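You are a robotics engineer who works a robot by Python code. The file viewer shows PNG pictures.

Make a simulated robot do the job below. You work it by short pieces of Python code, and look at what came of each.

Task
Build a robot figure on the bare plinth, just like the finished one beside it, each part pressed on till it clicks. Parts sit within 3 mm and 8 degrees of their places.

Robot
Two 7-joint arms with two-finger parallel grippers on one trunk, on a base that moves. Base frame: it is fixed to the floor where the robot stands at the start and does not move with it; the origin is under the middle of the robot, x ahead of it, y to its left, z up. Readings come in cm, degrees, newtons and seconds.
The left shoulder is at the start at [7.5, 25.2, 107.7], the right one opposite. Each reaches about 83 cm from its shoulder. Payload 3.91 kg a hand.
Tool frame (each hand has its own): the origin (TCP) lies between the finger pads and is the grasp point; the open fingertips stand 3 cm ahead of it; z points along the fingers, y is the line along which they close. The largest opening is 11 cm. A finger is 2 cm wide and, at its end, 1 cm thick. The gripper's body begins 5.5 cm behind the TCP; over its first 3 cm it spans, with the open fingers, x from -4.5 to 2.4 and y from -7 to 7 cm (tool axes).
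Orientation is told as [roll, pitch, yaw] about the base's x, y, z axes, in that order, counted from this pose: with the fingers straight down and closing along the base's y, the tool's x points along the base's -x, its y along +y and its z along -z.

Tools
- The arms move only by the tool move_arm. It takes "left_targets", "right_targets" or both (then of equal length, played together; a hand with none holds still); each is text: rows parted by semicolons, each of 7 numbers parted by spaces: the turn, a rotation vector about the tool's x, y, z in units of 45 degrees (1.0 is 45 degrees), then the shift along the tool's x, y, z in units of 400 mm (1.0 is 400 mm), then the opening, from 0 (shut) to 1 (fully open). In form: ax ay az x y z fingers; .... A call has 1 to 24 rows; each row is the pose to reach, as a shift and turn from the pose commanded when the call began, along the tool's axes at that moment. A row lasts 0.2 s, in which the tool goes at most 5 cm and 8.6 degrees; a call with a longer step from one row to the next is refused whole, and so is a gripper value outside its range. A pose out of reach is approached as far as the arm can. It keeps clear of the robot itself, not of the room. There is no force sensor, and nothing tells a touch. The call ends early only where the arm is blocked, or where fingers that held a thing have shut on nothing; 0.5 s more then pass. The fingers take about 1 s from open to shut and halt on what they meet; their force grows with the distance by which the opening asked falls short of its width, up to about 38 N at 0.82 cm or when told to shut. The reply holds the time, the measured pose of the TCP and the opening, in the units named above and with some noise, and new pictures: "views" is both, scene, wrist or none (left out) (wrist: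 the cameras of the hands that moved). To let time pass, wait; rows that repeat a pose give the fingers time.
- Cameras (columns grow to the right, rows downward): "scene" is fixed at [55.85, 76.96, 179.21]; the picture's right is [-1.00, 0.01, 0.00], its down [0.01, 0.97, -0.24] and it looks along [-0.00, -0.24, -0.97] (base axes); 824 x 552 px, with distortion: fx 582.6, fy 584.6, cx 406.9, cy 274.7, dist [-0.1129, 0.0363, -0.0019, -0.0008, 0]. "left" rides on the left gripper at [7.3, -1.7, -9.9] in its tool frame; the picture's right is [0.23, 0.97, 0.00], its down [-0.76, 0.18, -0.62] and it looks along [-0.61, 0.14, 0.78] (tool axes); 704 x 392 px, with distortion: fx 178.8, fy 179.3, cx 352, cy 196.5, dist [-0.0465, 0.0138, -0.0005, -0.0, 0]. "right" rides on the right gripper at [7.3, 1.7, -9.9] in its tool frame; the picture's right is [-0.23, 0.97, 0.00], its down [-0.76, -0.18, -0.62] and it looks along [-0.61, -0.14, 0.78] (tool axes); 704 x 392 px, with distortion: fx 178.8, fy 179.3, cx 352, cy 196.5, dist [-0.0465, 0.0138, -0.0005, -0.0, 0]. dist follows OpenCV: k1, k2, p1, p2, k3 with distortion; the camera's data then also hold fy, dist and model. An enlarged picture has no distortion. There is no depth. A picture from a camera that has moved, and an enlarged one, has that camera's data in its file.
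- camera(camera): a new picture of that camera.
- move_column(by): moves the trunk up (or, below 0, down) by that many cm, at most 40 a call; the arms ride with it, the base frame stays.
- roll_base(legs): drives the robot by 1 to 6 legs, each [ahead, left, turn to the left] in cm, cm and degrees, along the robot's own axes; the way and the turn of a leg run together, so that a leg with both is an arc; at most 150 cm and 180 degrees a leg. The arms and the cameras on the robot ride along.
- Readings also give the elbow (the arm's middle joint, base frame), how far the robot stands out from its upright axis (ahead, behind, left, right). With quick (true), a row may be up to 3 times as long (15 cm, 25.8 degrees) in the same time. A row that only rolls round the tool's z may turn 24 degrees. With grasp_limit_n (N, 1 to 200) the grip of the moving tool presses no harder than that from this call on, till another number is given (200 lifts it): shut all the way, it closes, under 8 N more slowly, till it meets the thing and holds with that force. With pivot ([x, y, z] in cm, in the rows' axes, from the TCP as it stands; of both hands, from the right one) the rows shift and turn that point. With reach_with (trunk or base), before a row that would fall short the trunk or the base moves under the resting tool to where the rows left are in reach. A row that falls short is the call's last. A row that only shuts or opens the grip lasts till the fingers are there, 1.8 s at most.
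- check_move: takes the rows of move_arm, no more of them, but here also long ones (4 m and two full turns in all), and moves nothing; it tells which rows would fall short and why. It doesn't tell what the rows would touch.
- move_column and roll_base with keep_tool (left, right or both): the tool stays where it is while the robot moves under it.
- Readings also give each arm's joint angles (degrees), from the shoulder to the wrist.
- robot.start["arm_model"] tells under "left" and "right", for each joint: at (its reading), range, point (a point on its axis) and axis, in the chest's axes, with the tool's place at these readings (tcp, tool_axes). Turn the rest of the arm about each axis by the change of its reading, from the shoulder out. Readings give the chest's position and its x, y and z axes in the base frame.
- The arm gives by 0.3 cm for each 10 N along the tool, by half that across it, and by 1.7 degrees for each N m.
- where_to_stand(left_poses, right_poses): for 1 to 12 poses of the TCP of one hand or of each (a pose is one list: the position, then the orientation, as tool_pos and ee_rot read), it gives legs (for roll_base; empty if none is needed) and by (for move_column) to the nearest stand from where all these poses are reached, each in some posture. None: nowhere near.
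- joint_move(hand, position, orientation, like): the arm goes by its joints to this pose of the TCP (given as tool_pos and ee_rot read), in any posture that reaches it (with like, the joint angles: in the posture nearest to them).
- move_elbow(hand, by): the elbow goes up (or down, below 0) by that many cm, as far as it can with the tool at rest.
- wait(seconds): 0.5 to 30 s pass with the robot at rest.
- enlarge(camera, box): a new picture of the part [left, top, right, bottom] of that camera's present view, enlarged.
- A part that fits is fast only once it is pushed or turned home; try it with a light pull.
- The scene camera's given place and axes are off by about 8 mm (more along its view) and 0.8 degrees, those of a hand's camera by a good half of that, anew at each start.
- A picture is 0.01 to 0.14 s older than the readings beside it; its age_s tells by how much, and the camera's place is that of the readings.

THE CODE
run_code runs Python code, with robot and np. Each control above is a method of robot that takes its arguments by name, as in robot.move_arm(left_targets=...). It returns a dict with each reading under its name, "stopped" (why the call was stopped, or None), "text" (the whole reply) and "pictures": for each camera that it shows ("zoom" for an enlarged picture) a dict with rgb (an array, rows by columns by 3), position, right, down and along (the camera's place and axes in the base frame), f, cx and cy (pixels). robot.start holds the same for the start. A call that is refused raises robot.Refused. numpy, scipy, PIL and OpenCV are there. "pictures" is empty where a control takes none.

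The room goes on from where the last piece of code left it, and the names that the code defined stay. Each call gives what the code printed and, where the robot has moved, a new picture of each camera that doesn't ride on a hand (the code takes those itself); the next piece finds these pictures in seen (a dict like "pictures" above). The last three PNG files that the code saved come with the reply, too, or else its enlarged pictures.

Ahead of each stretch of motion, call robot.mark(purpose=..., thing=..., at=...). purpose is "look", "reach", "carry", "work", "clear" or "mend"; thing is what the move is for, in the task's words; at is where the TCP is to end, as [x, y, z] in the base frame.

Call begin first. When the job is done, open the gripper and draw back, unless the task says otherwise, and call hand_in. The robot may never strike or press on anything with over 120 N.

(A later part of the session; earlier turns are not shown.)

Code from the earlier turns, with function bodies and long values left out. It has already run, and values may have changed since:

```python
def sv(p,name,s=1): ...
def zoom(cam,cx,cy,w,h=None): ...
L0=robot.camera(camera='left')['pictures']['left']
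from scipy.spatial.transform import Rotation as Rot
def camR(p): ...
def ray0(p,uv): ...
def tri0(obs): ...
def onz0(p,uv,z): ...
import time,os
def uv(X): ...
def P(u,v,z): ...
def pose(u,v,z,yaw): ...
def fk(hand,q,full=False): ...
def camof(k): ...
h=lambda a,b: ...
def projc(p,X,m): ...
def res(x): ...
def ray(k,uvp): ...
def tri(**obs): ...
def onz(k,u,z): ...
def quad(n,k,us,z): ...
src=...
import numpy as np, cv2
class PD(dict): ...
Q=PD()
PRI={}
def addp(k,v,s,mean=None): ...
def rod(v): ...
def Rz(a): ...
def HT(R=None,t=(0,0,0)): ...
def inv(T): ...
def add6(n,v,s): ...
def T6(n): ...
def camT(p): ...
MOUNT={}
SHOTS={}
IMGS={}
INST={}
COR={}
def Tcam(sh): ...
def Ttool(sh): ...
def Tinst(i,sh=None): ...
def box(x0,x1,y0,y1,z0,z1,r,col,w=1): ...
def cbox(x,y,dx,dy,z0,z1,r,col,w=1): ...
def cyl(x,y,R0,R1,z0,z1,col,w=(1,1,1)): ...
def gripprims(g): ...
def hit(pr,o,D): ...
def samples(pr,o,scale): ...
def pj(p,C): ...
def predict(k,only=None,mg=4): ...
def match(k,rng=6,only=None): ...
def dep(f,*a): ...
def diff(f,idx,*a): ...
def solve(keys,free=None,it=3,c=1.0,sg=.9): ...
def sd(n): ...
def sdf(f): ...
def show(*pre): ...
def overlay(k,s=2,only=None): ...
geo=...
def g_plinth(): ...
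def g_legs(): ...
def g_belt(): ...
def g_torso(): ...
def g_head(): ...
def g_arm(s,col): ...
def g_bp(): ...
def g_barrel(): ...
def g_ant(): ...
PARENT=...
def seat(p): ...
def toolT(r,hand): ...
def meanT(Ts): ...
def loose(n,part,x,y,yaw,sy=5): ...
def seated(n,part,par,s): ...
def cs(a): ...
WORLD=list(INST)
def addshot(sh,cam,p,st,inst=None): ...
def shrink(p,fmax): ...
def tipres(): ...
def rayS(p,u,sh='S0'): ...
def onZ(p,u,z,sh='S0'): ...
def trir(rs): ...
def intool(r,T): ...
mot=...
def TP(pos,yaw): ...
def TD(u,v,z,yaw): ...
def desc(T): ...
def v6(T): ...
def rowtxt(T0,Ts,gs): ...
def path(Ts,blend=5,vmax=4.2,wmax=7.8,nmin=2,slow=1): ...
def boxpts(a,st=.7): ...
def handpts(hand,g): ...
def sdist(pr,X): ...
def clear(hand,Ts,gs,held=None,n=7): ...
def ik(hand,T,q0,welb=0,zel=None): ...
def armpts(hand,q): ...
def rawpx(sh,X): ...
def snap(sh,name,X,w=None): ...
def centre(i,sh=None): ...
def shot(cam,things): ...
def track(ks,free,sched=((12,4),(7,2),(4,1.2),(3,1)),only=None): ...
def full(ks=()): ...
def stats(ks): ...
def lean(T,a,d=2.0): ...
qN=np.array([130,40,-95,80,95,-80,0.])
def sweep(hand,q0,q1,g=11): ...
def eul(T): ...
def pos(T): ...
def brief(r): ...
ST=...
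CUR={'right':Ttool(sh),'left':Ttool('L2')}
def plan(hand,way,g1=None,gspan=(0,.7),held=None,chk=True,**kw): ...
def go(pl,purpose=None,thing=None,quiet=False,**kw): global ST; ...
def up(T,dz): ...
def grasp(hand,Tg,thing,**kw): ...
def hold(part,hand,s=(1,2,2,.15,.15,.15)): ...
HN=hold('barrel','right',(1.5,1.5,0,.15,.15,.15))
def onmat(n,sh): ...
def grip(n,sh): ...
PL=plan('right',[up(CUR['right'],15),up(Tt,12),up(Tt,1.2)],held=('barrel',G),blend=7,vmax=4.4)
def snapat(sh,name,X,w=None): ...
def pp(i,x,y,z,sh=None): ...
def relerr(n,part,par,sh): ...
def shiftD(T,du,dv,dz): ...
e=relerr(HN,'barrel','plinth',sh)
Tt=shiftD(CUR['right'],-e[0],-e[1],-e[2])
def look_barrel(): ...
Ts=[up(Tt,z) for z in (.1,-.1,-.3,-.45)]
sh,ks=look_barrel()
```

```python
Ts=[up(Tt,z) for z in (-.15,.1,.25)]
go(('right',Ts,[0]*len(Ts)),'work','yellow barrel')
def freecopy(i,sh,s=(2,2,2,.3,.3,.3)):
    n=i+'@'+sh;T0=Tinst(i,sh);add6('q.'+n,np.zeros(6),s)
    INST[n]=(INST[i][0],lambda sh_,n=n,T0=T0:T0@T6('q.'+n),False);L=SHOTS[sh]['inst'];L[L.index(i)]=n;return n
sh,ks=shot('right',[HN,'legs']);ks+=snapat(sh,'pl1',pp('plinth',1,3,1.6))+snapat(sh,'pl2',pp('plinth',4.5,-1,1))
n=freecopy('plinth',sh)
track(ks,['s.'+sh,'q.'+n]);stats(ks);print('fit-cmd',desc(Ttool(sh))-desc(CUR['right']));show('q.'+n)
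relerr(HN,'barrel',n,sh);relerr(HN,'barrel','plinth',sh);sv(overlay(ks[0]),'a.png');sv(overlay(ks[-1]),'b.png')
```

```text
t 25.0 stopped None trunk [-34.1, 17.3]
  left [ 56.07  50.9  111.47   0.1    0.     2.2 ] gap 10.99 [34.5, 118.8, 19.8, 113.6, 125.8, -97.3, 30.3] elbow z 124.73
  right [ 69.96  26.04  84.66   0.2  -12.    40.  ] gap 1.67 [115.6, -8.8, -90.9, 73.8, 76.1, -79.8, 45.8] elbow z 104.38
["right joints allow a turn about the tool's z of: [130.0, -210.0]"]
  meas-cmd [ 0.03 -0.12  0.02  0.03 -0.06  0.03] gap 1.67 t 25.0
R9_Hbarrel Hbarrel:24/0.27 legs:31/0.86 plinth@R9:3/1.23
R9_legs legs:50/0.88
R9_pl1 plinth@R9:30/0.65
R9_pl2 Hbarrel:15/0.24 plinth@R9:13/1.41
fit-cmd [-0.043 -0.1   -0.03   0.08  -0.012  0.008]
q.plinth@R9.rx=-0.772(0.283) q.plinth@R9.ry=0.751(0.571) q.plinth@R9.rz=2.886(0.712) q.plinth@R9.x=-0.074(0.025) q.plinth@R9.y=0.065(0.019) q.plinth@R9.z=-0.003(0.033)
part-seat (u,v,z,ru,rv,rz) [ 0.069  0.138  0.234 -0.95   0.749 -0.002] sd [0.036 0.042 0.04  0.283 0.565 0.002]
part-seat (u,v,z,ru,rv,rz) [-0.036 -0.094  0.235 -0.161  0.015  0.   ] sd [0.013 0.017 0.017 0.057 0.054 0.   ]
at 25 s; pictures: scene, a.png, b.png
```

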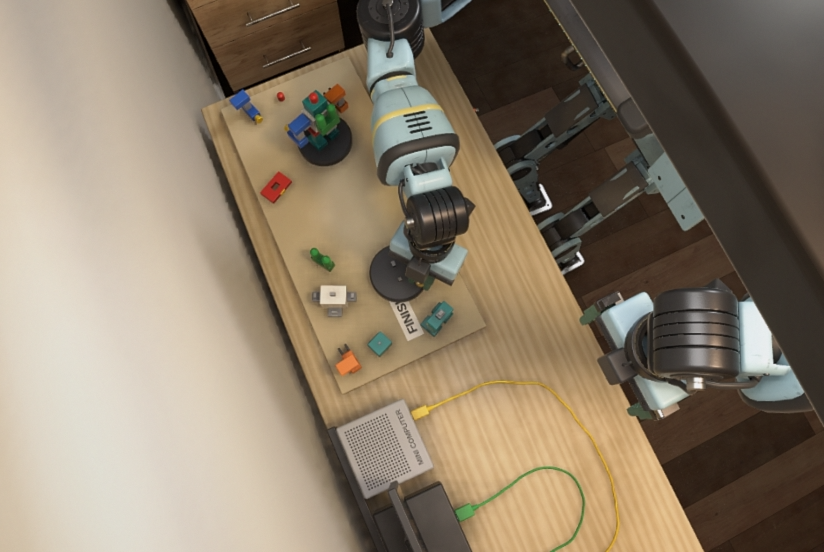

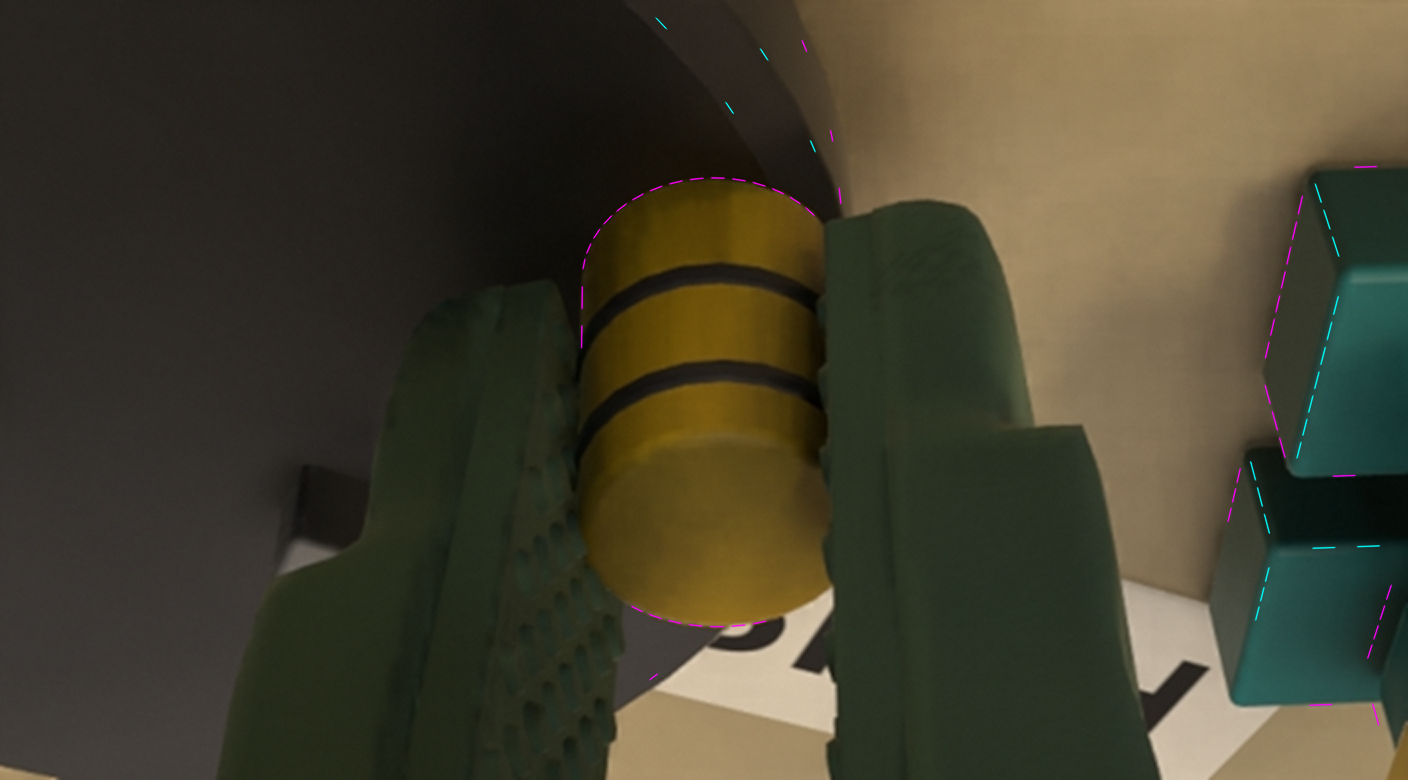

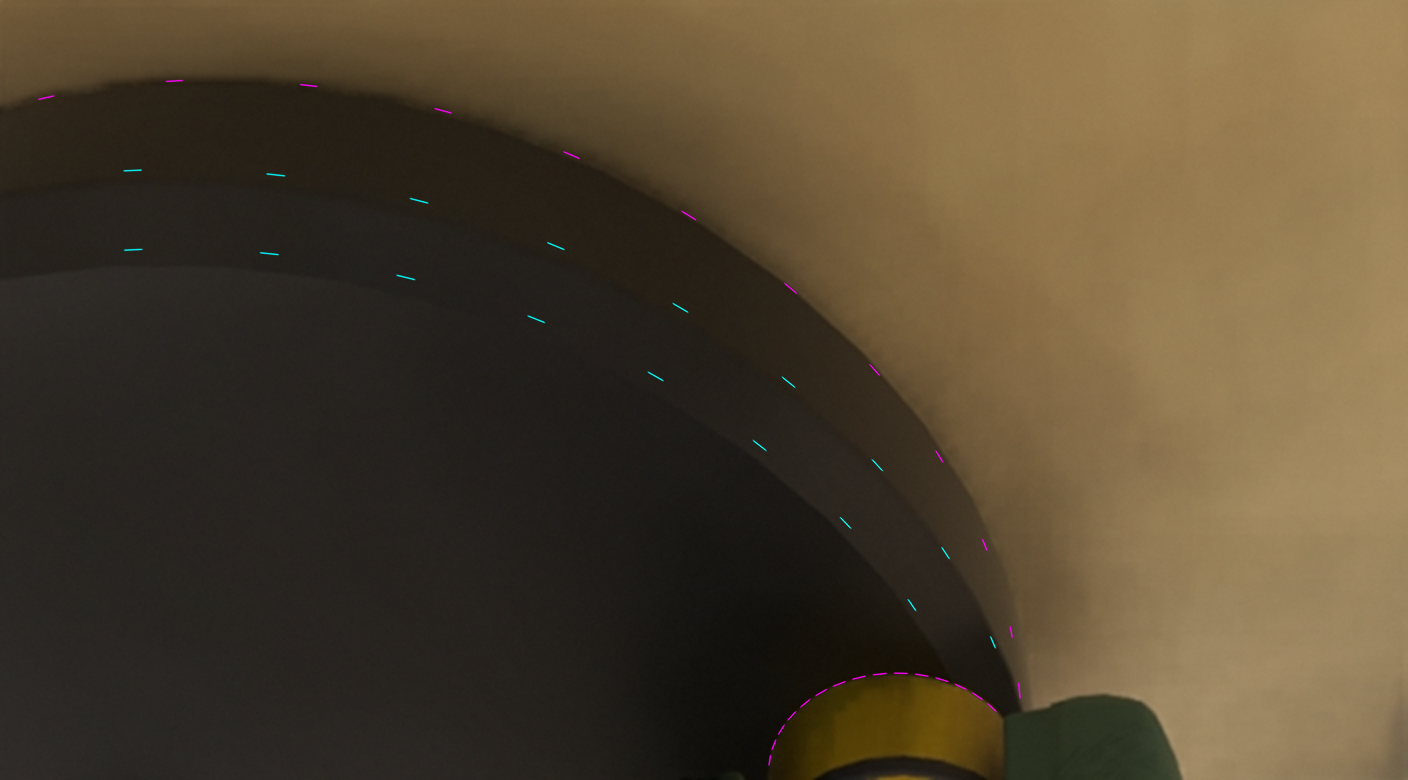

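```python
def align(p,q):
    s=p['f']/q['f'];M=np.array([[s,0,p['cx']-s*q['cx']],[0,s,p['cy']-s*q['cy']]]);return cv2.warpAffine(q['rgb'],M,p['rgb'].shape[1::-1],flags=cv2.INTER_LINEAR)
def cmp(k1,k2,gain=14,sg=1.5):
    a=IMGS[k1]['p'];ims=[a['rgb'],align(a,IMGS[k2]['p'])];o=[]
    for im in ims:
        g=cv2.GaussianBlur(np.log(im.astype(np.float32)+8),(0,0),sg);gy,gx=np.gradient(g,axis=(0,1));o.append(np.clip(np.sqrt((gx**2+gy**2).sum(2))*gain,0,1)**.7*255)
    return np.dstack([o[0],o[1],o[1]]).astype(np.uint8)
sv(np.vstack([cmp('R8_Hbarrel','R9_Hbarrel',25),cmp('R8_Hbarrel','R7_Hbarrel',25)]),'a.png',2)
sv(cmp('R8_pl1','R9_pl1',25),'b.png',2)
```

```text
at 25 s; pictures: a.png, b.png
```

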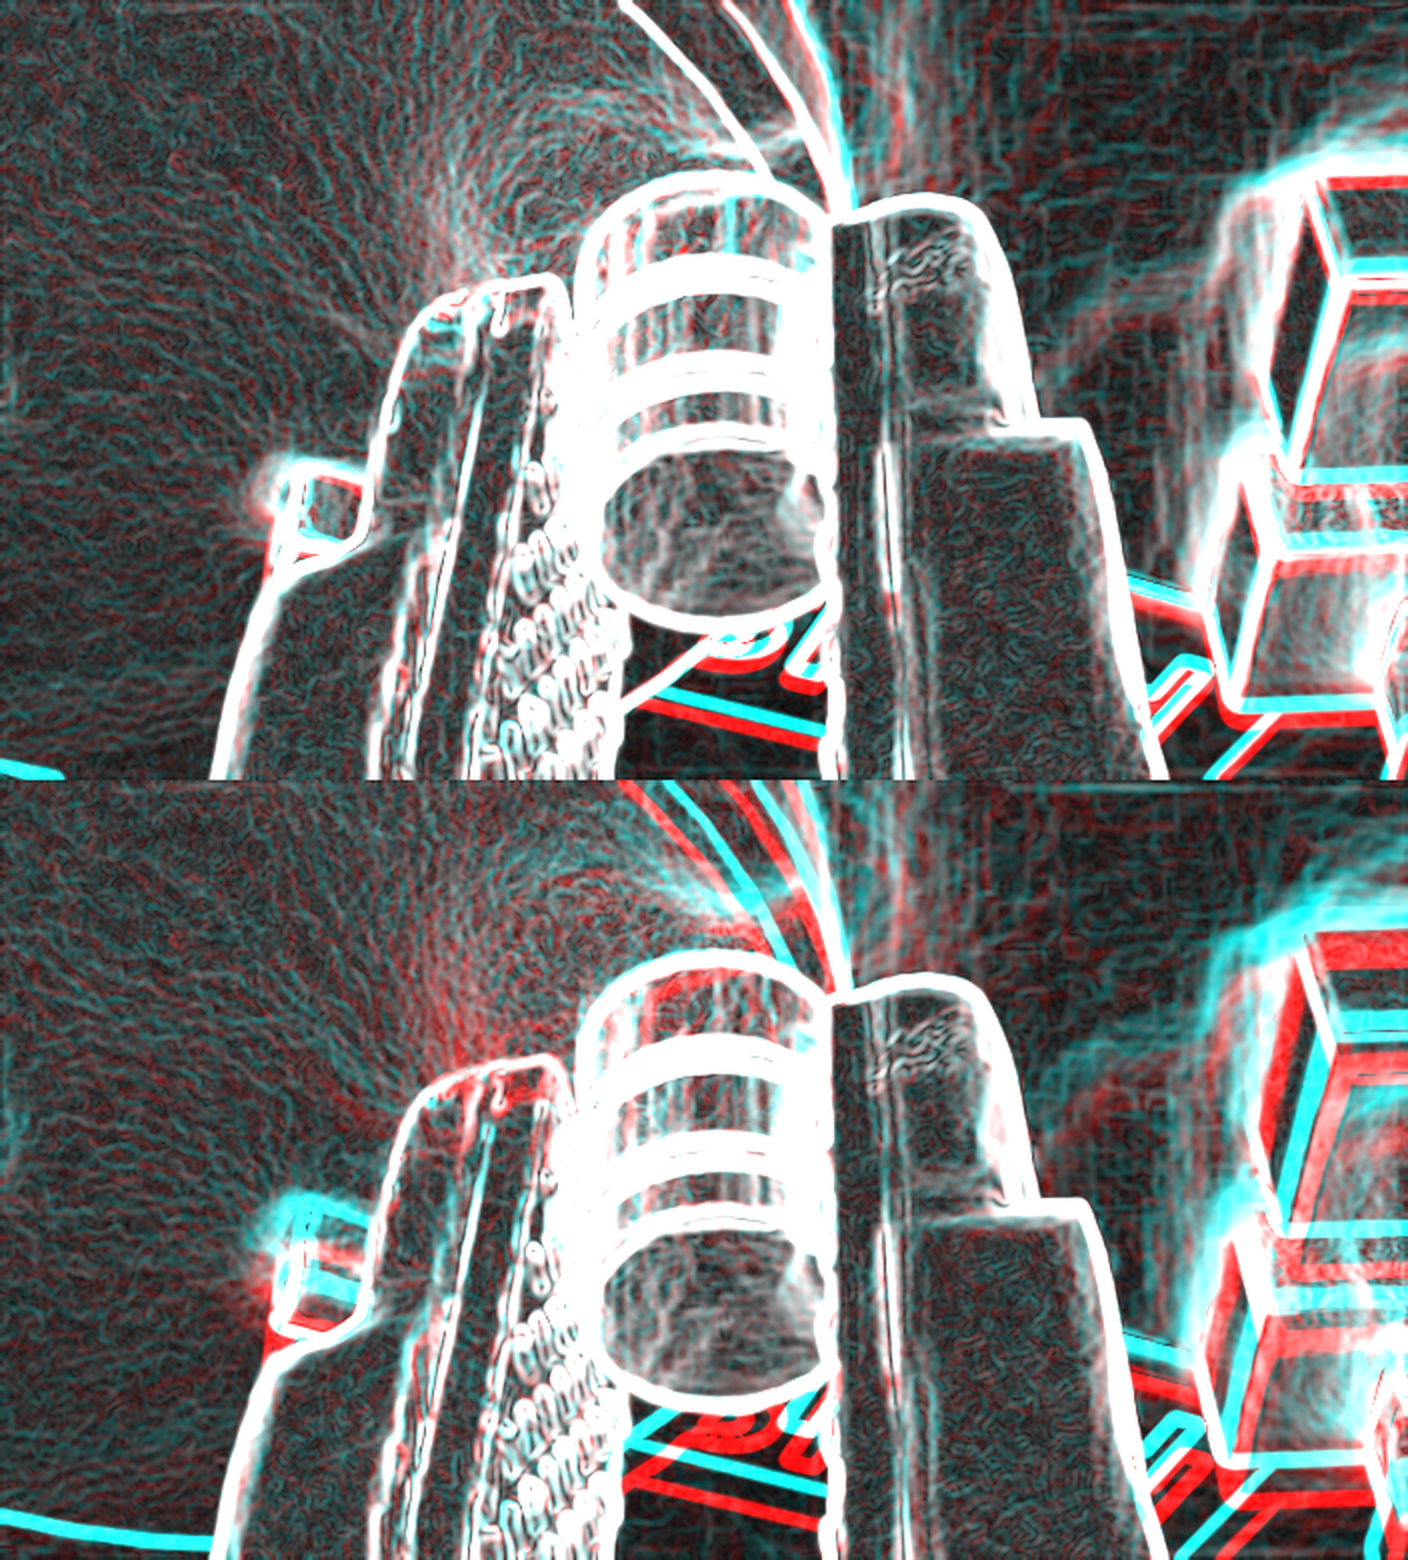

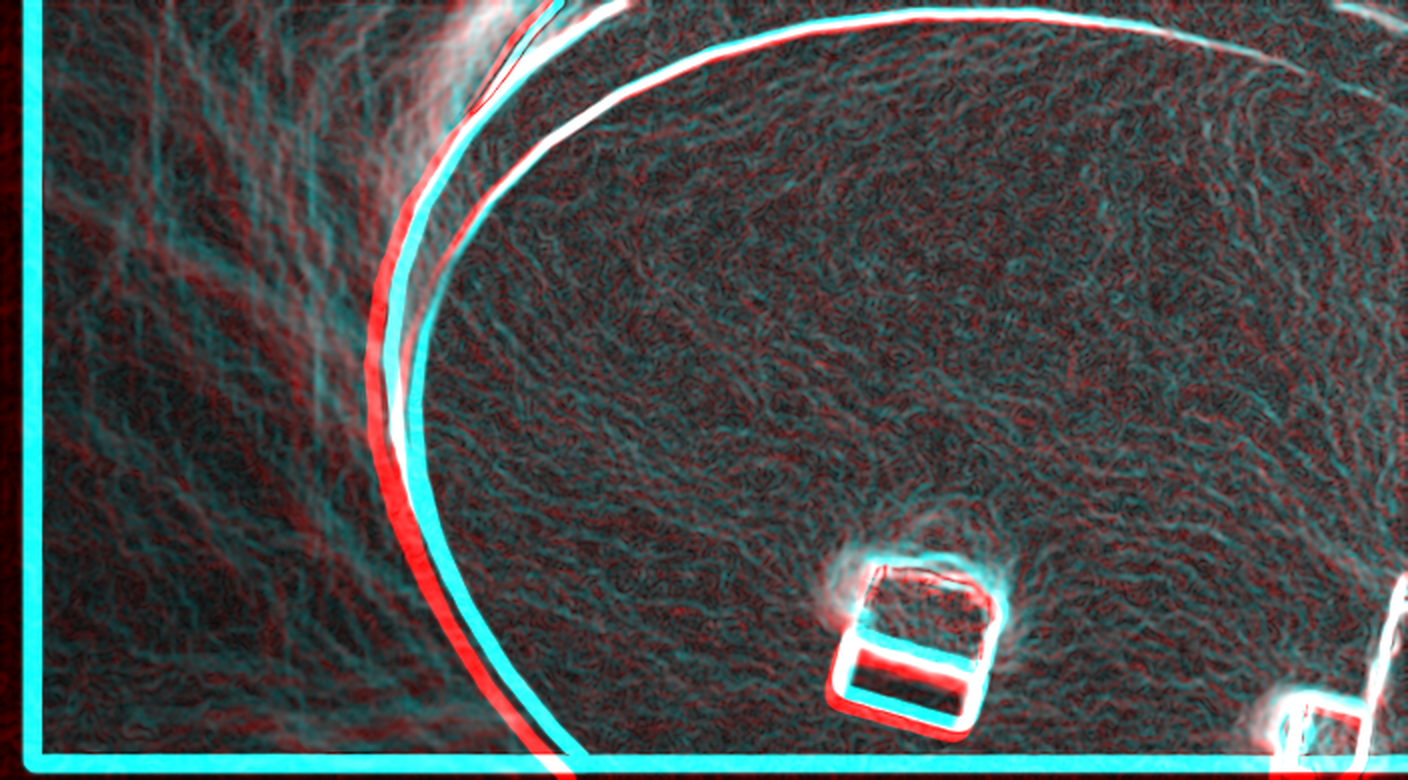

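```python
for k in [k for k in IMGS if k.startswith('R9_')]: COR.pop(k,None)
# is the finished figure's belt buckle-forward? its hole is off-centre, so the offset tells
old=PRI['p.Rbelt.x'];PRI['p.Rbelt.x']=(-.095,.3)
kk=[k for k in COR if 'Rbelt' in COR[k]['inst']]
for k in kk: match(k,5)
full(kk);show('p.Rbelt.x','p.Rlegs.x','p.Rtorso.x');PRI['p.Rbelt.x']=old
EP=[0]
def newepoch():
    src_='p.plinth' if EP[0]==0 else 'e%d'%EP[0];EP[0]+=1
    for k,s_ in (('x',.3),('y',.3),('a',2)): addp('e%d.%s'%(EP[0],k),Q[src_+'.'+k],s_)
def Fpl(sh):
    e='e%d.'%(SHOTS[sh]['ep'] if sh else EP[0]);return HT(Rz(Q[e+'a']),[Q[e+'x'],Q[e+'y'],Q['matz']])
INST['Fplinth']=('plinth',Fpl,True)
_addshot=addshot
def addshot(sh,*a,**k): _addshot(sh,*a,**k);SHOTS[sh]['ep']=EP[0]
def mounted(part,hn):
    n='F'+part;add6('p.'+n,np.zeros(6),[.4,.4,0 if part in('barrel','ant') else 1.5,.03,.03,.03])
    INST[n]=(part,lambda sh,n=n,part=part:Tinst('F'+PARENT[part],sh)@seat(part)@T6('p.'+n),True)
    WORLD.remove(hn);WORLD.append(n);newepoch()
exec(mot.replace("if not INST[i][2] and not(held and i==held[0])","if i[0]!='H' and not(held and i==held[0])"))
WORLD[WORLD.index('plinth')]='Fplinth';mounted('barrel',HN)
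def yawof(i): T=Tinst(i);return np.degrees(np.arctan2(T[1,0],T[0,0]))-23.3
def gpose(i,x,y,z,dyaw): return TP(pp(i,x,y,z+3.0),yawof(i)+dyaw)
Tg=gpose('belt',0,0,.2,180);print(desc(Tg),clear('right',[Tg,up(Tg,2)],[7,7]))
def release(hand,Tn,g_open,way,g1,gspan=(.25,.8),chk=True,**kw):
    pre=[Tn,Tn,Tn];pg=[0,0,g_open]
    Ts=path([Tn]+way,**kw);n=len(Ts);gs=[g_open+(g1-g_open)*np.clip(((i+1)/n-gspan[0])/(gspan[1]-gspan[0]),0,1) for i in range(n)]
    if chk:
        print(n+3,'rows;',clear(hand,[Tn]+Ts,[g_open]+gs));print(robot.check_move(**{hand+'_targets':rowtxt(CUR[hand],(pre+Ts)[:24],pg+gs)})['text'])
    return hand,pre+Ts,pg+gs
PL=release('right',Tt,3.4,[up(Tt,11),up(Tg,16),up(Tg,3)],7.0,blend=6)
```

```text
p.Rbelt.x=-0.000(0.019)
p.Rlegs.x=-0.012(0.009)
p.Rtorso.x=-0.000(0.008)
[ 87.699  -0.807  82.256   0.      0.    -59.679] fing-mat 0.20@0, fing-belt 0.80@0, body-wall 0.99@0, body-Rblue 1.08@0, fing-Rblue 1.97@1, fing-wall 2.33@0, wrist-Rblue 2.35@0
23 rows; fing-Fplinth 0.33@0, fing-Fbarrel 0.79@0, body-wall 0.99@18, body-Rblue 1.19@19, fing-Rblue 1.97@18, fing-legs 2.09@0, fing-mat 2.18@0
every row is in reach
at 25 s; pictures: scene
```

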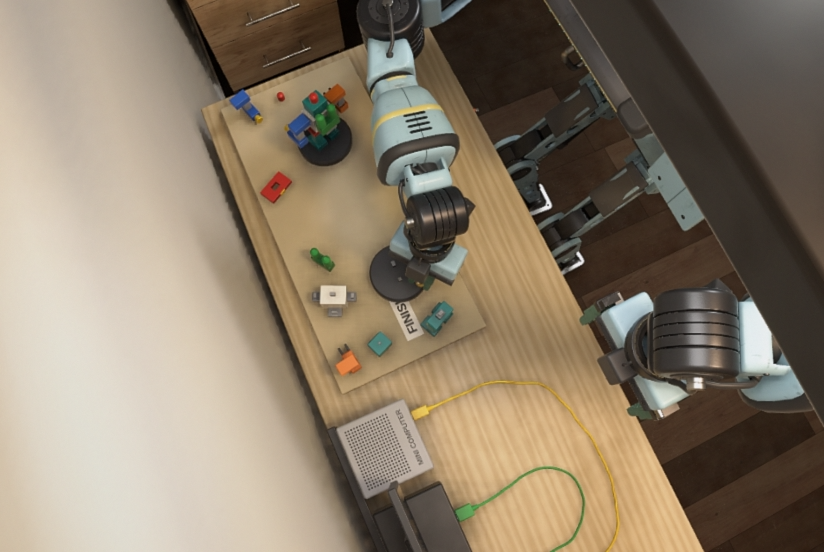

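```python
T=MOUNT['right']@T6('m.right');pz=dict(L0);pz.update(position=T[:3,3],right=T[:3,0],down=T[:3,1],along=T[:3,2])
for u_ in [(415,517),(965,438),(352,610),(1042,538)]:
    o,d=ray0(pz,h(*u_));print(o+d*(2.3-o[0])/d[0])
PL=release('right',Tt,3.4,[up(Tt,11),up(Tg,17),up(Tg,7)],7.0,blend=6,chk=False)
go(PL,'clear','yellow barrel')
shS,ksS=shot('scene',['Fplinth','legs'])
print(track(ksS,['e%d'%EP[0],'p.Fbarrel']))
shR,ks=shot('right',['belt','Rlegs','Rtorso','blue','ant']);print(track(ks,['s.'+shR]))
print(full(ks+ksS));stats(ks+ksS);show('e%d'%EP[0],'p.plinth','p.Fbarrel','m.right','matz');print(desc(Ttool(shR))-desc(CUR['right']))
sv(SHOTS[shR]['raw'],'c.png',2);sv(overlay(ksS[0]),'a.png');sv(overlay(ks[1]),'b.png')
```

```text
[ 2.3   -5.541 -5.495]
[ 2.3    5.505 -5.5  ]
[ 2.3   -5.478 -7.358]
[ 2.3    5.502 -7.333]
t 30.4 stopped None trunk [-34.1, 17.3]
  left [ 56.06  50.91 111.47   0.1    0.     2.2 ] gap 10.99 [34.4, 118.8, 19.8, 113.6, 125.8, -97.2, 30.3] elbow z 125.0
  right [ 87.74  -0.83  89.13   0.     0.   -59.6 ] gap 7.01 [119.3, 12.1, -84.5, 51.4, 85.3, -92.8, 100.9] elbow z 106.69
["right joints allow a turn about the tool's z of: [70.0, -270.0]"]
  meas-cmd [ 0.04 -0.02 -0.13  0.    0.    0.08] gap 7.01 t 30.4
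(401, 0.363)
(356, 0.515)
(7540, 0.333)
R10_belt belt:51/0.26
R10_Rlegs Rbelt:8/0.21 Rblue:52/0.78 Rbp:23/0.25 Rlegs:80/0.56 Rplinth:3/0.35 Rtorso:27/0.11
R10_Rtorso Rblue:31/0.20 Rbp:19/0.29 Rhead:10/0.13 Rtorso:17/0.48
R10_blue blue:4/0.31
R10_ant Rblue:21/0.99 blue:4/0.32
S1_Fplinth Fbarrel:24/0.22 Fplinth:112/0.19 legs:21/0.25 torso:45/0.36
S1_legs Fbarrel:17/0.34 Fplinth:50/0.30 head:27/0.56 legs:106/0.46
e1.x=57.876(0.027) e1.y=50.194(0.020) e1.a=203.134(0.304)
p.plinth.x=57.901(0.027) p.plinth.y=50.185(0.020) p.plinth.a=203.165(0.131)
p.Fbarrel.rx=-0.278(0.287) p.Fbarrel.ry=0.187(0.265) p.Fbarrel.rz=0.000(0.000) p.Fbarrel.x=-0.002(0.018) p.Fbarrel.y=-0.001(0.017) p.Fbarrel.z=0.002(0.030)
m.right.rx=0.085(0.031) m.right.ry=-0.067(0.033) m.right.rz=-0.225(0.030) m.right.x=0.438(0.016) m.right.y=-0.325(0.055) m.right.z=-0.019(0.058)
matz=79.043(0.077)
[-0.036 -0.087 -0.106 -0.014  0.023  0.12 ]
at 30 s; pictures: scene, c.png, a.png, b.png
```

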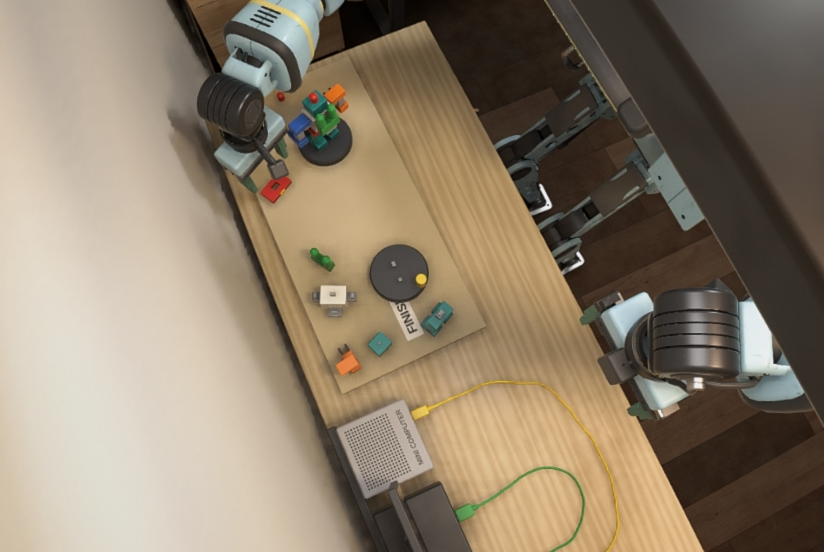

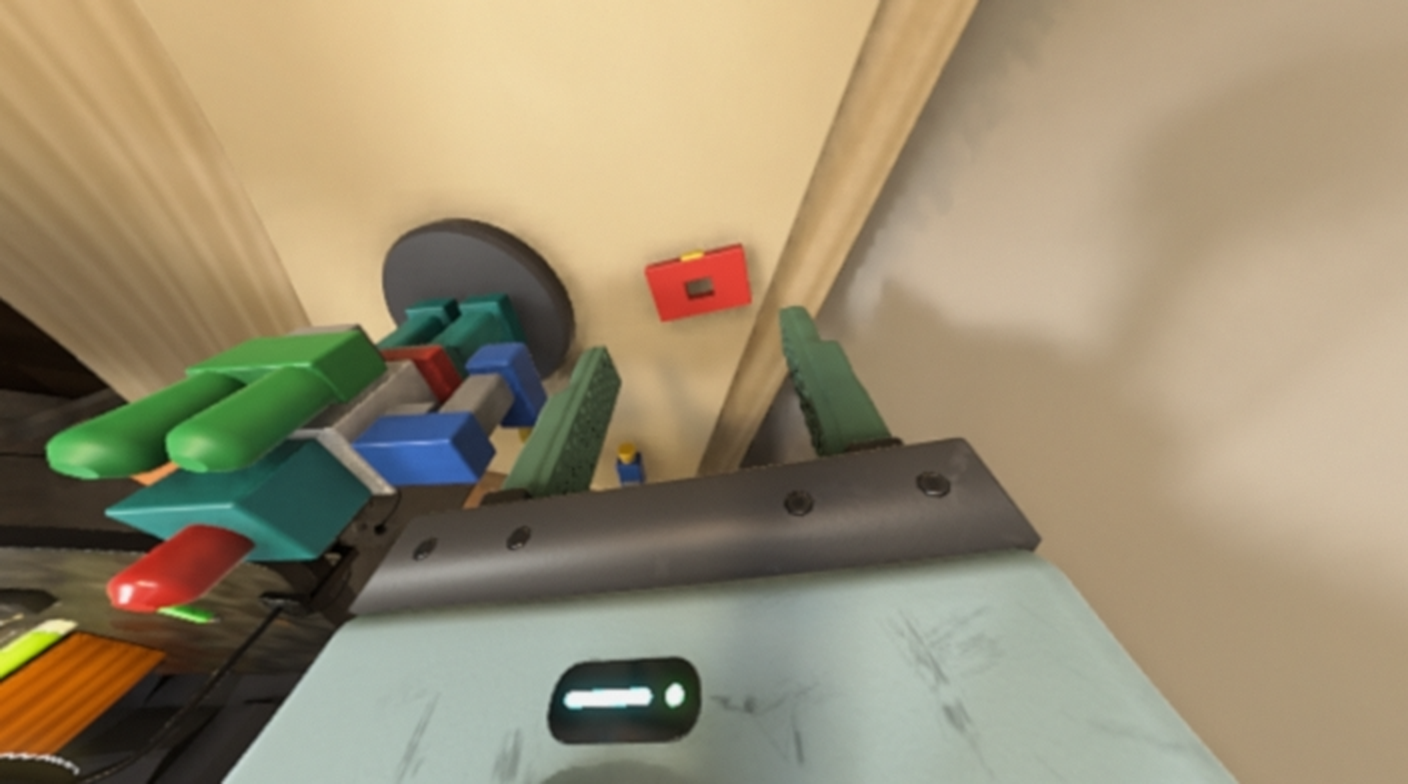

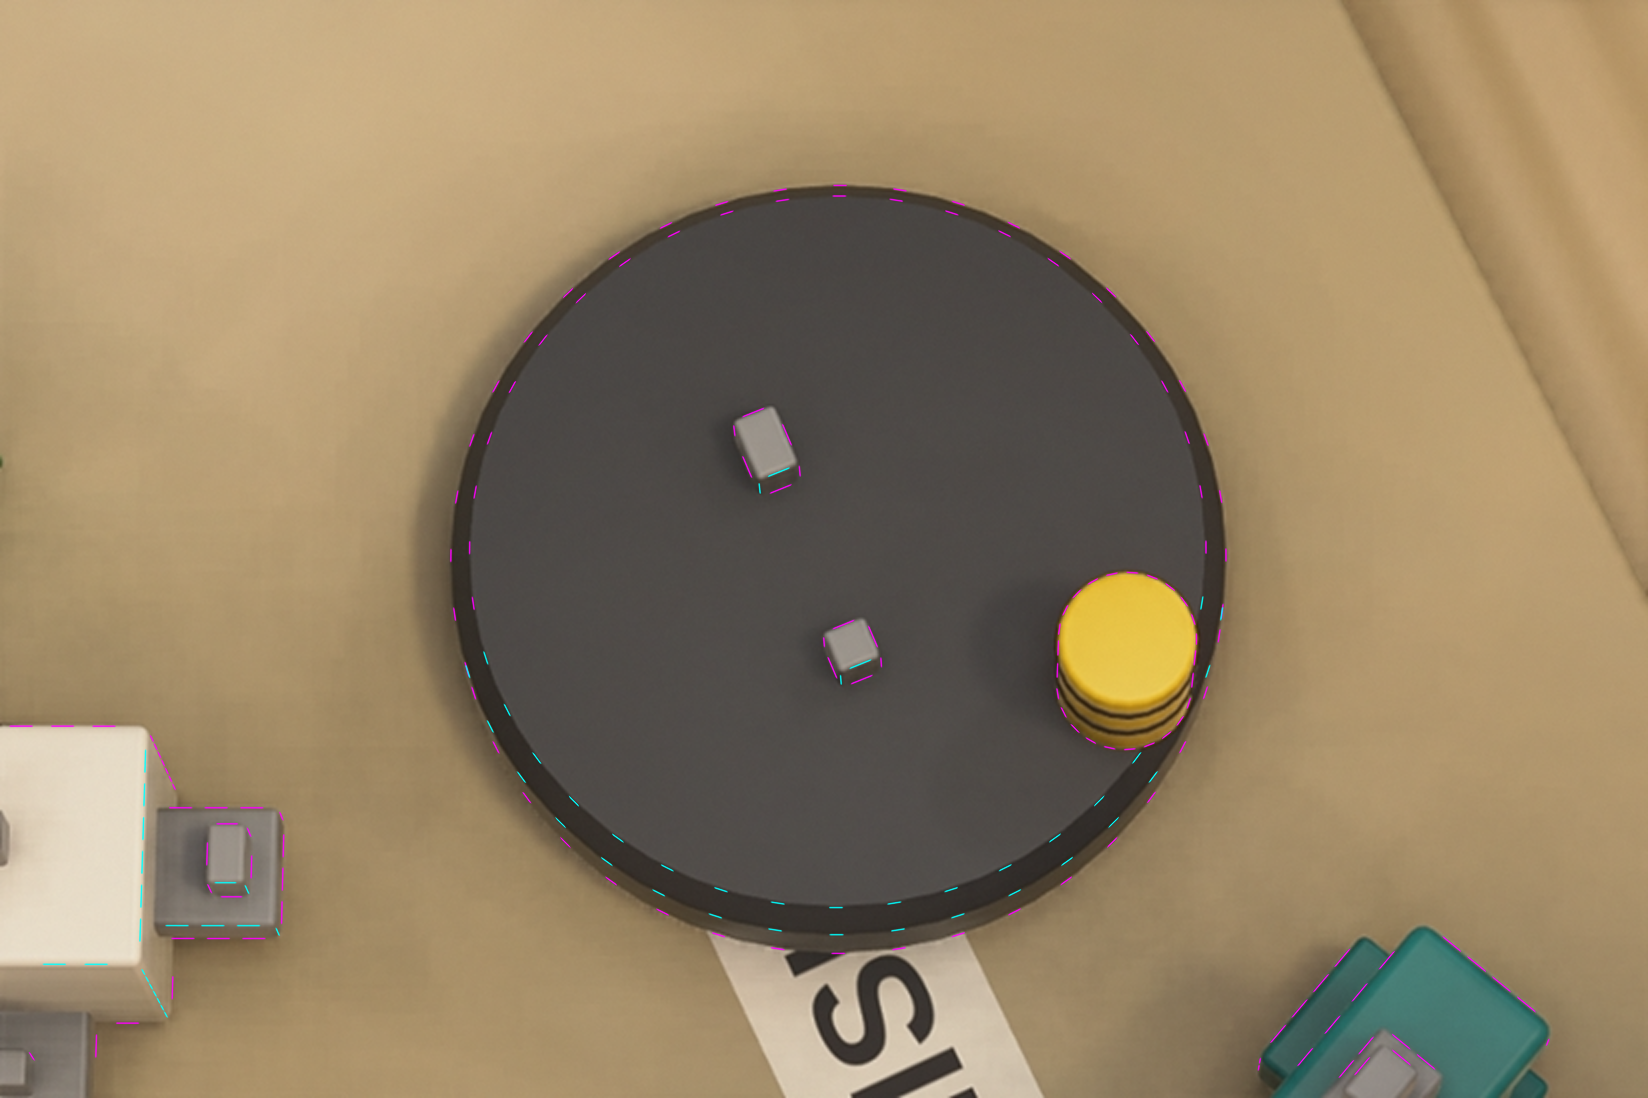

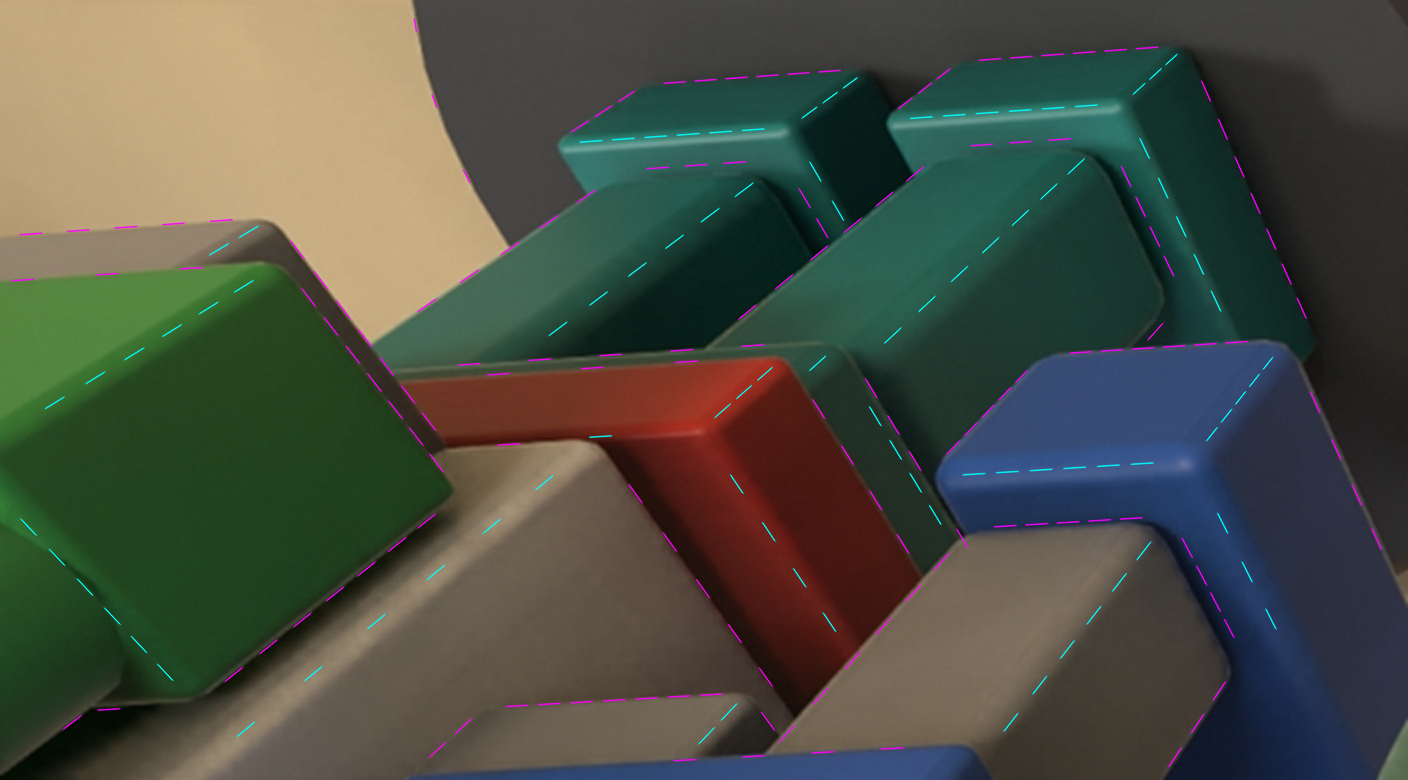

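```python
geo=geo.replace("q('fh')-.2,q('h0')+.2,.2,'teal',.6","q('fh')-.8,q('h0')+.7,.2,'teal',.6").replace("q('fh')-.15,q('z0')+.15,.12","q('fh')-.7,q('z0')+.7,.12");exec(geo)
src=src.replace("    for (x0,y0,x1,y1) in im.get('mask',[])","    w/=np.sqrt(1+(np.where(sil,.008,.02)*p['f']/C[:,2])**2)\n    for (x0,y0,x1,y1) in im.get('mask',[])").replace("(bb>1.0)","(bb>.6)")
exec(src[src.index('def predict'):src.index('EXTRA=[]')])
addp('d.lg.fh',1.4,.03)
t0=time.time()
for k in list(COR): match(k,3.5)
print(full(),time.time()-t0);show('d.lg','d.ar','d.to','d.be','bias')
CUR['right']=meanT([CUR['right'],Ttool(shR),Ttool(shR)])
Tg=gpose('legs',0,0,4.55,90);TB=up(Tg,9.5);qL=np.array(ST['left_joint angles']);qB,e=ik('left',TB,qN,zel=112);print(desc(TB),qB,e)
robot.mark(purpose='reach',thing='legs',at=pos(Tg))
ST=robot.joint_move(hand='left',position=pos(TB),orientation=eul(TB),like=[float(x) for x in qB]);brief(ST)
sh,ks=shot('left',['legs','Fplinth','head','torso','orange','bp']);print(track(ks,['s.'+sh]))
print(full(ks));stats(ks);show('m.left','matz');print(desc(Ttool(sh))-desc(TB));CUR['left']=meanT([Ttool(sh),TB])
sv(SHOTS[sh]['raw'],'c.png',2);sv(overlay(ks[0]),'a.png')
```

```text
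(7635, 0.346) 5.734808444976807
d.lg.h=6.024(0.009) d.lg.r=0.124(0.012) d.lg.r2=0.203(0.015) d.lg.fx=0.410(0.004) d.lg.fy=1.503(0.003) d.lg.fd=3.192(0.007) d.lg.fw=2.212(0.007) d.lg.fh=1.354(0.016) d.lg.ly=1.487(0.009) d.lg.ld=1.723(0.025) d.lg.lw=1.583(0.022) d.lg.h0=5.005(0.014) d.lg.hd=2.199(0.009) d.lg.hw=4.606(0.009) d.lg.sd=1.002(0.007) d.lg.sw=1.400(0.009) d.lg.sh=1.067(0.032) d.lg.pd=0.599(0.011) d.lg.pw=0.783(0.028) d.lg.ph=1.889(0.021)
d.ar.h=5.607(0.007) d.ar.d=2.004(0.006) d.ar.yi=0.800(0.008) d.ar.yo=2.499(0.008) d.ar.z0=4.208(0.007) d.ar.r=0.114(0.011) d.ar.fx0=-1.097(0.006) d.ar.fx1=2.402(0.007) d.ar.fy=1.649(0.008) d.ar.fw=1.890(0.007) d.ar.fh=1.598(0.011) d.ar.r2=0.176(0.014) d.ar.uy=1.495(0.008) d.ar.ud=1.330(0.018) d.ar.uw=1.393(0.014)
d.to.z=1.104(0.019) d.to.h=3.802(0.008) d.to.d=3.200(0.008) d.to.w=4.403(0.008) d.to.r=0.108(0.013) d.to.pd=0.600(0.010) d.to.pw=0.901(0.010) d.to.ph=0.801(0.010) d.to.sd=1.601(0.008) d.to.sy=3.796(0.005) d.to.sz0=1.713(0.009) d.to.sz=2.511(0.010) d.to.ay=3.203(0.007) d.to.ad=0.800(0.011) d.to.aw=0.502(0.011) d.to.ah=0.798(0.010) d.to.bx=3.199(0.007) d.to.bw=2.401(0.010) d.to.bz0=0.012(0.009) d.to.bz=0.823(0.015) d.to.cx=2.500(0.009) d.to.cd=0.500(0.012) d.to.cw=1.000(0.012) d.to.ch=0.800(0.012)
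d.be.x=0.096(0.009) d.be.d=3.198(0.007) d.be.w=5.393(0.007) d.be.h=0.983(0.009) d.be.r=0.112(0.013) d.be.kd=0.158(0.017) d.be.kw=1.189(0.026) d.be.kz=0.122(0.035)
bias.scene=-0.272(0.053) bias.left=-0.336(0.051) bias.right=-0.334(0.041)
[69.988 33.645 96.097  0.     0.    27.188] [131.227  47.435 -90.196 106.164  98.45  -94.948  84.035] 0.0001659780157865498
t 34.5 stopped None trunk [-34.1, 17.3]
  left [69.9  33.75 96.08  0.1   0.1  27.2 ] gap 10.99 [128.2, 47.4, -86.3, 106.3, 97.1, -97.2, 84.4] elbow z 111.01
  right [ 87.75  -0.87  89.14   0.     0.1  -59.6 ] gap 7.01 [119.4, 12.2, -84.4, 51.4, 85.4, -92.9, 100.9] elbow z 106.69
(459, 0.551)
(8095, 0.353)
L3_legs Fbarrel:3/0.68 Fplinth:16/0.32 legs:96/0.48
L3_Fplinth Fbarrel:29/0.37 Fplinth:63/0.42
L3_head head:42/0.43 legs:11/0.35 orange:22/0.48
L3_torso Fplinth:7/0.18 bp:18/0.25 torso:30/0.63
L3_orange head:16/0.27 orange:28/0.35
L3_bp Fplinth:2/1.29 bp:64/0.49 torso:13/0.74
m.left.rx=0.087(0.039) m.left.ry=-0.225(0.040) m.left.rz=0.101(0.037) m.left.x=0.327(0.018) m.left.y=0.094(0.056) m.left.z=-0.442(0.062)
matz=79.056(0.076)
[-0.021  0.028 -0.063  0.088  0.059  0.009]
at 34 s; pictures: scene, c.png, a.png
```

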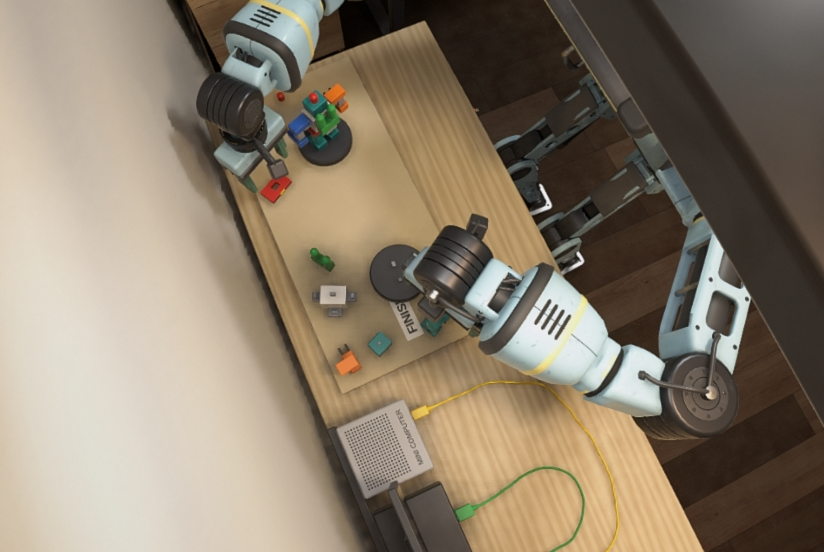

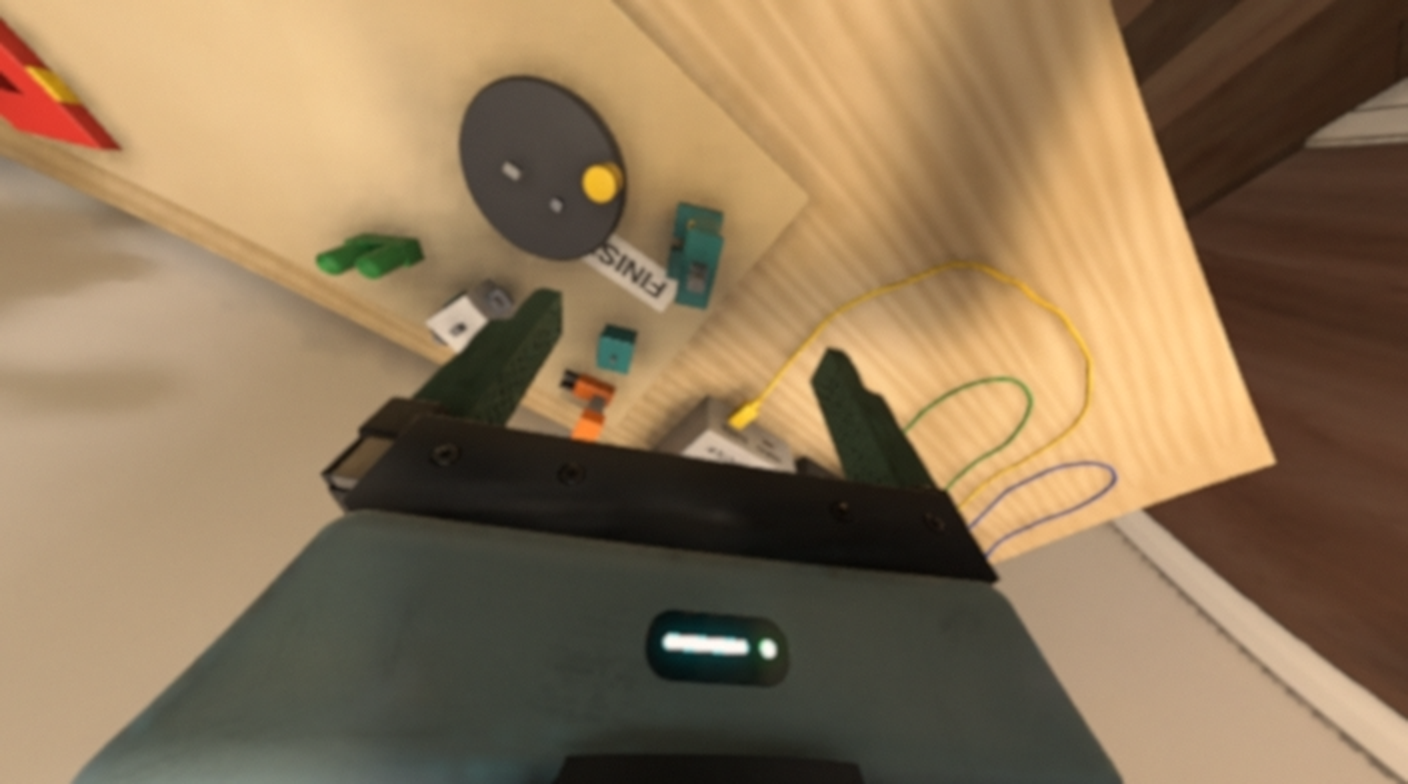

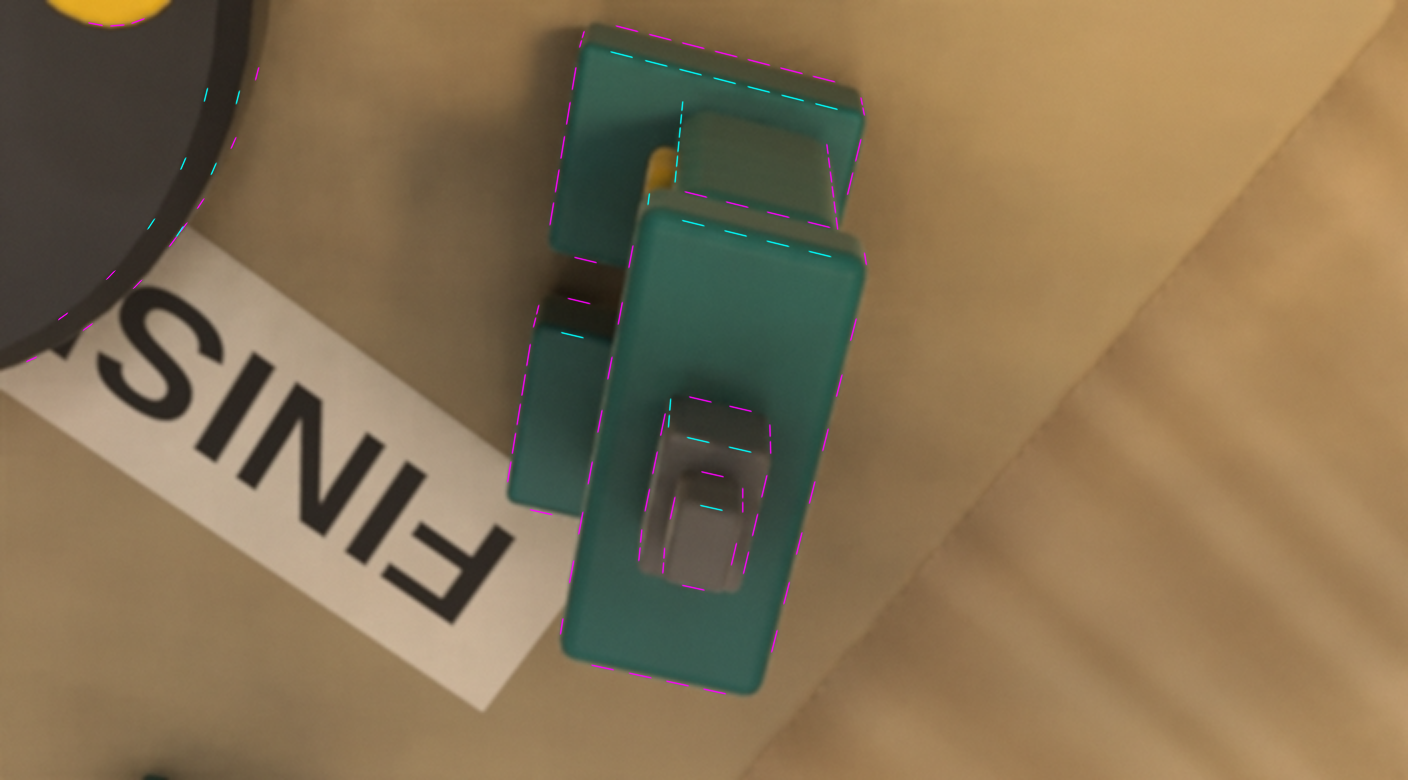

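```python
Tg=gpose('legs',0,0,4.5,90)
def grasp(hand,Tg,thing,g1=None,way=(),vmax=2.5,chk=False,**kw):
    _,Ts,gs=plan(hand,list(way)+[Tg],g1,gspan=(0,.9),vmax=vmax,nmin=3,chk=chk)
    go((hand,Ts+[Ts[-1]]*2,gs+[gs[-1],0]),'reach',thing,**kw)
grasp('left',Tg,'legs',4.0,vmax=2.2)
def after_grasp(part,hand,others,s=(1.5,1.5,2,.15,.15,.15),extra=()):
    HN=hold(part,hand,s)
    sh,ks=shot(hand,[HN]+others)
    for j,x in enumerate(extra): ks+=snapat(sh,'x%d'%j,pp(HN,*x,sh))
    onmat(HN,sh);print(track(ks,['s.'+sh,'p.'+HN]))
    print(full(ks));stats(ks);show('p.'+HN,'matz');print('fit-cmd',desc(Ttool(sh))-desc(CUR[hand]))
    print('moved by',v6(inv(Tinst(part))@Tinst(HN,sh)));print(grip(HN,sh))
    sv(SHOTS[sh]['raw'],'c.png',2);sv(overlay(ks[0]),'a.png');CUR[hand]=meanT([CUR[hand],Ttool(sh),Ttool(sh)]);return HN,sh
HN,sh=after_grasp('legs','left',['Fplinth','Fbarrel','head','bp','torso'],extra=[(0,0,6)])
G=grip(HN,sh);Tt=Tinst('Fplinth')@seat('legs')@inv(G);print(desc(Tt))
def mix(A,B,t): return HT(rod(Rot.from_matrix(B[:3,:3]@A[:3,:3].T).as_rotvec(degrees=True)*t)@A[:3,:3],A[:3,3]*(1-t)+B[:3,3]*t)
def turned(A,B,t): return HT(mix(A,B,t)[:3,:3],A[:3,3])
PL=plan('left',[turned(up(CUR['left'],7),Tt,.1),turned(up(Tt,5.5),CUR['left'],.08),up(Tt,1.2)],held=('legs',G),blend=3,vmax=3)
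```

```text
t 36.7 stopped None trunk [-34.1, 17.3]
  left [69.96 33.54 86.65  0.    0.   27.2 ] gap 2.07 [119.5, 48.1, -91.5, 107.9, 87.9, -87.6, 84.9] elbow z 106.94
  right [ 87.75  -0.86  89.16   0.     0.1  -59.6 ] gap 7.01 [119.3, 12.1, -84.5, 51.4, 85.3, -92.8, 100.8] elbow z 107.1
["left joints allow a turn about the tool's z of: [250.0, -80.0]"]
  meas-cmd [-0.02 -0.1   0.09  0.    0.    0.02] gap 2.07 t 36.7
(460, 0.578)
(8548, 0.355)
L4_Hlegs Hlegs:71/0.57
L4_Fplinth Fbarrel:42/0.23 Fplinth:37/0.58
L4_Fbarrel Fbarrel:51/0.17 Fplinth:33/0.57 Hlegs:1/0.71
L4_head Hlegs:18/0.33 head:6/1.68
L4_bp bp:62/0.26
L4_torso bp:1/0.09 torso:67/0.85
L4_x0 Hlegs:64/0.48
p.Hlegs.rx=-0.179(0.177) p.Hlegs.ry=0.174(0.079) p.Hlegs.rz=0.410(0.211) p.Hlegs.x=-0.017(0.013) p.Hlegs.y=0.092(0.034) p.Hlegs.z=-0.001(0.070)
matz=79.050(0.068)
fit-cmd [-0.106 -0.041 -0.005 -0.002 -0.056  0.019]
moved by [-0.031 -0.016 -0.001 -0.123  0.172  0.439]
[[-0.007 -1.    -0.003 -0.092]
 [-1.     0.007 -0.003  0.017]
 [ 0.003  0.003 -1.     7.501]
 [ 0.     0.     0.     1.   ]]
[ 73.412  23.32   88.157  -0.173  -0.179 -90.446]
19 rows; part-Fplinth 0.40@18, part-Fbarrel 0.41@17, part-mat 0.54@0, fing-Fbarrel 3.66@18, fing-Fplinth 4.95@18, fing-mat 5.05@0, part-head 5.67@0
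every row is in reach
at 37 s; pictures: scene, c.png, a.png
```

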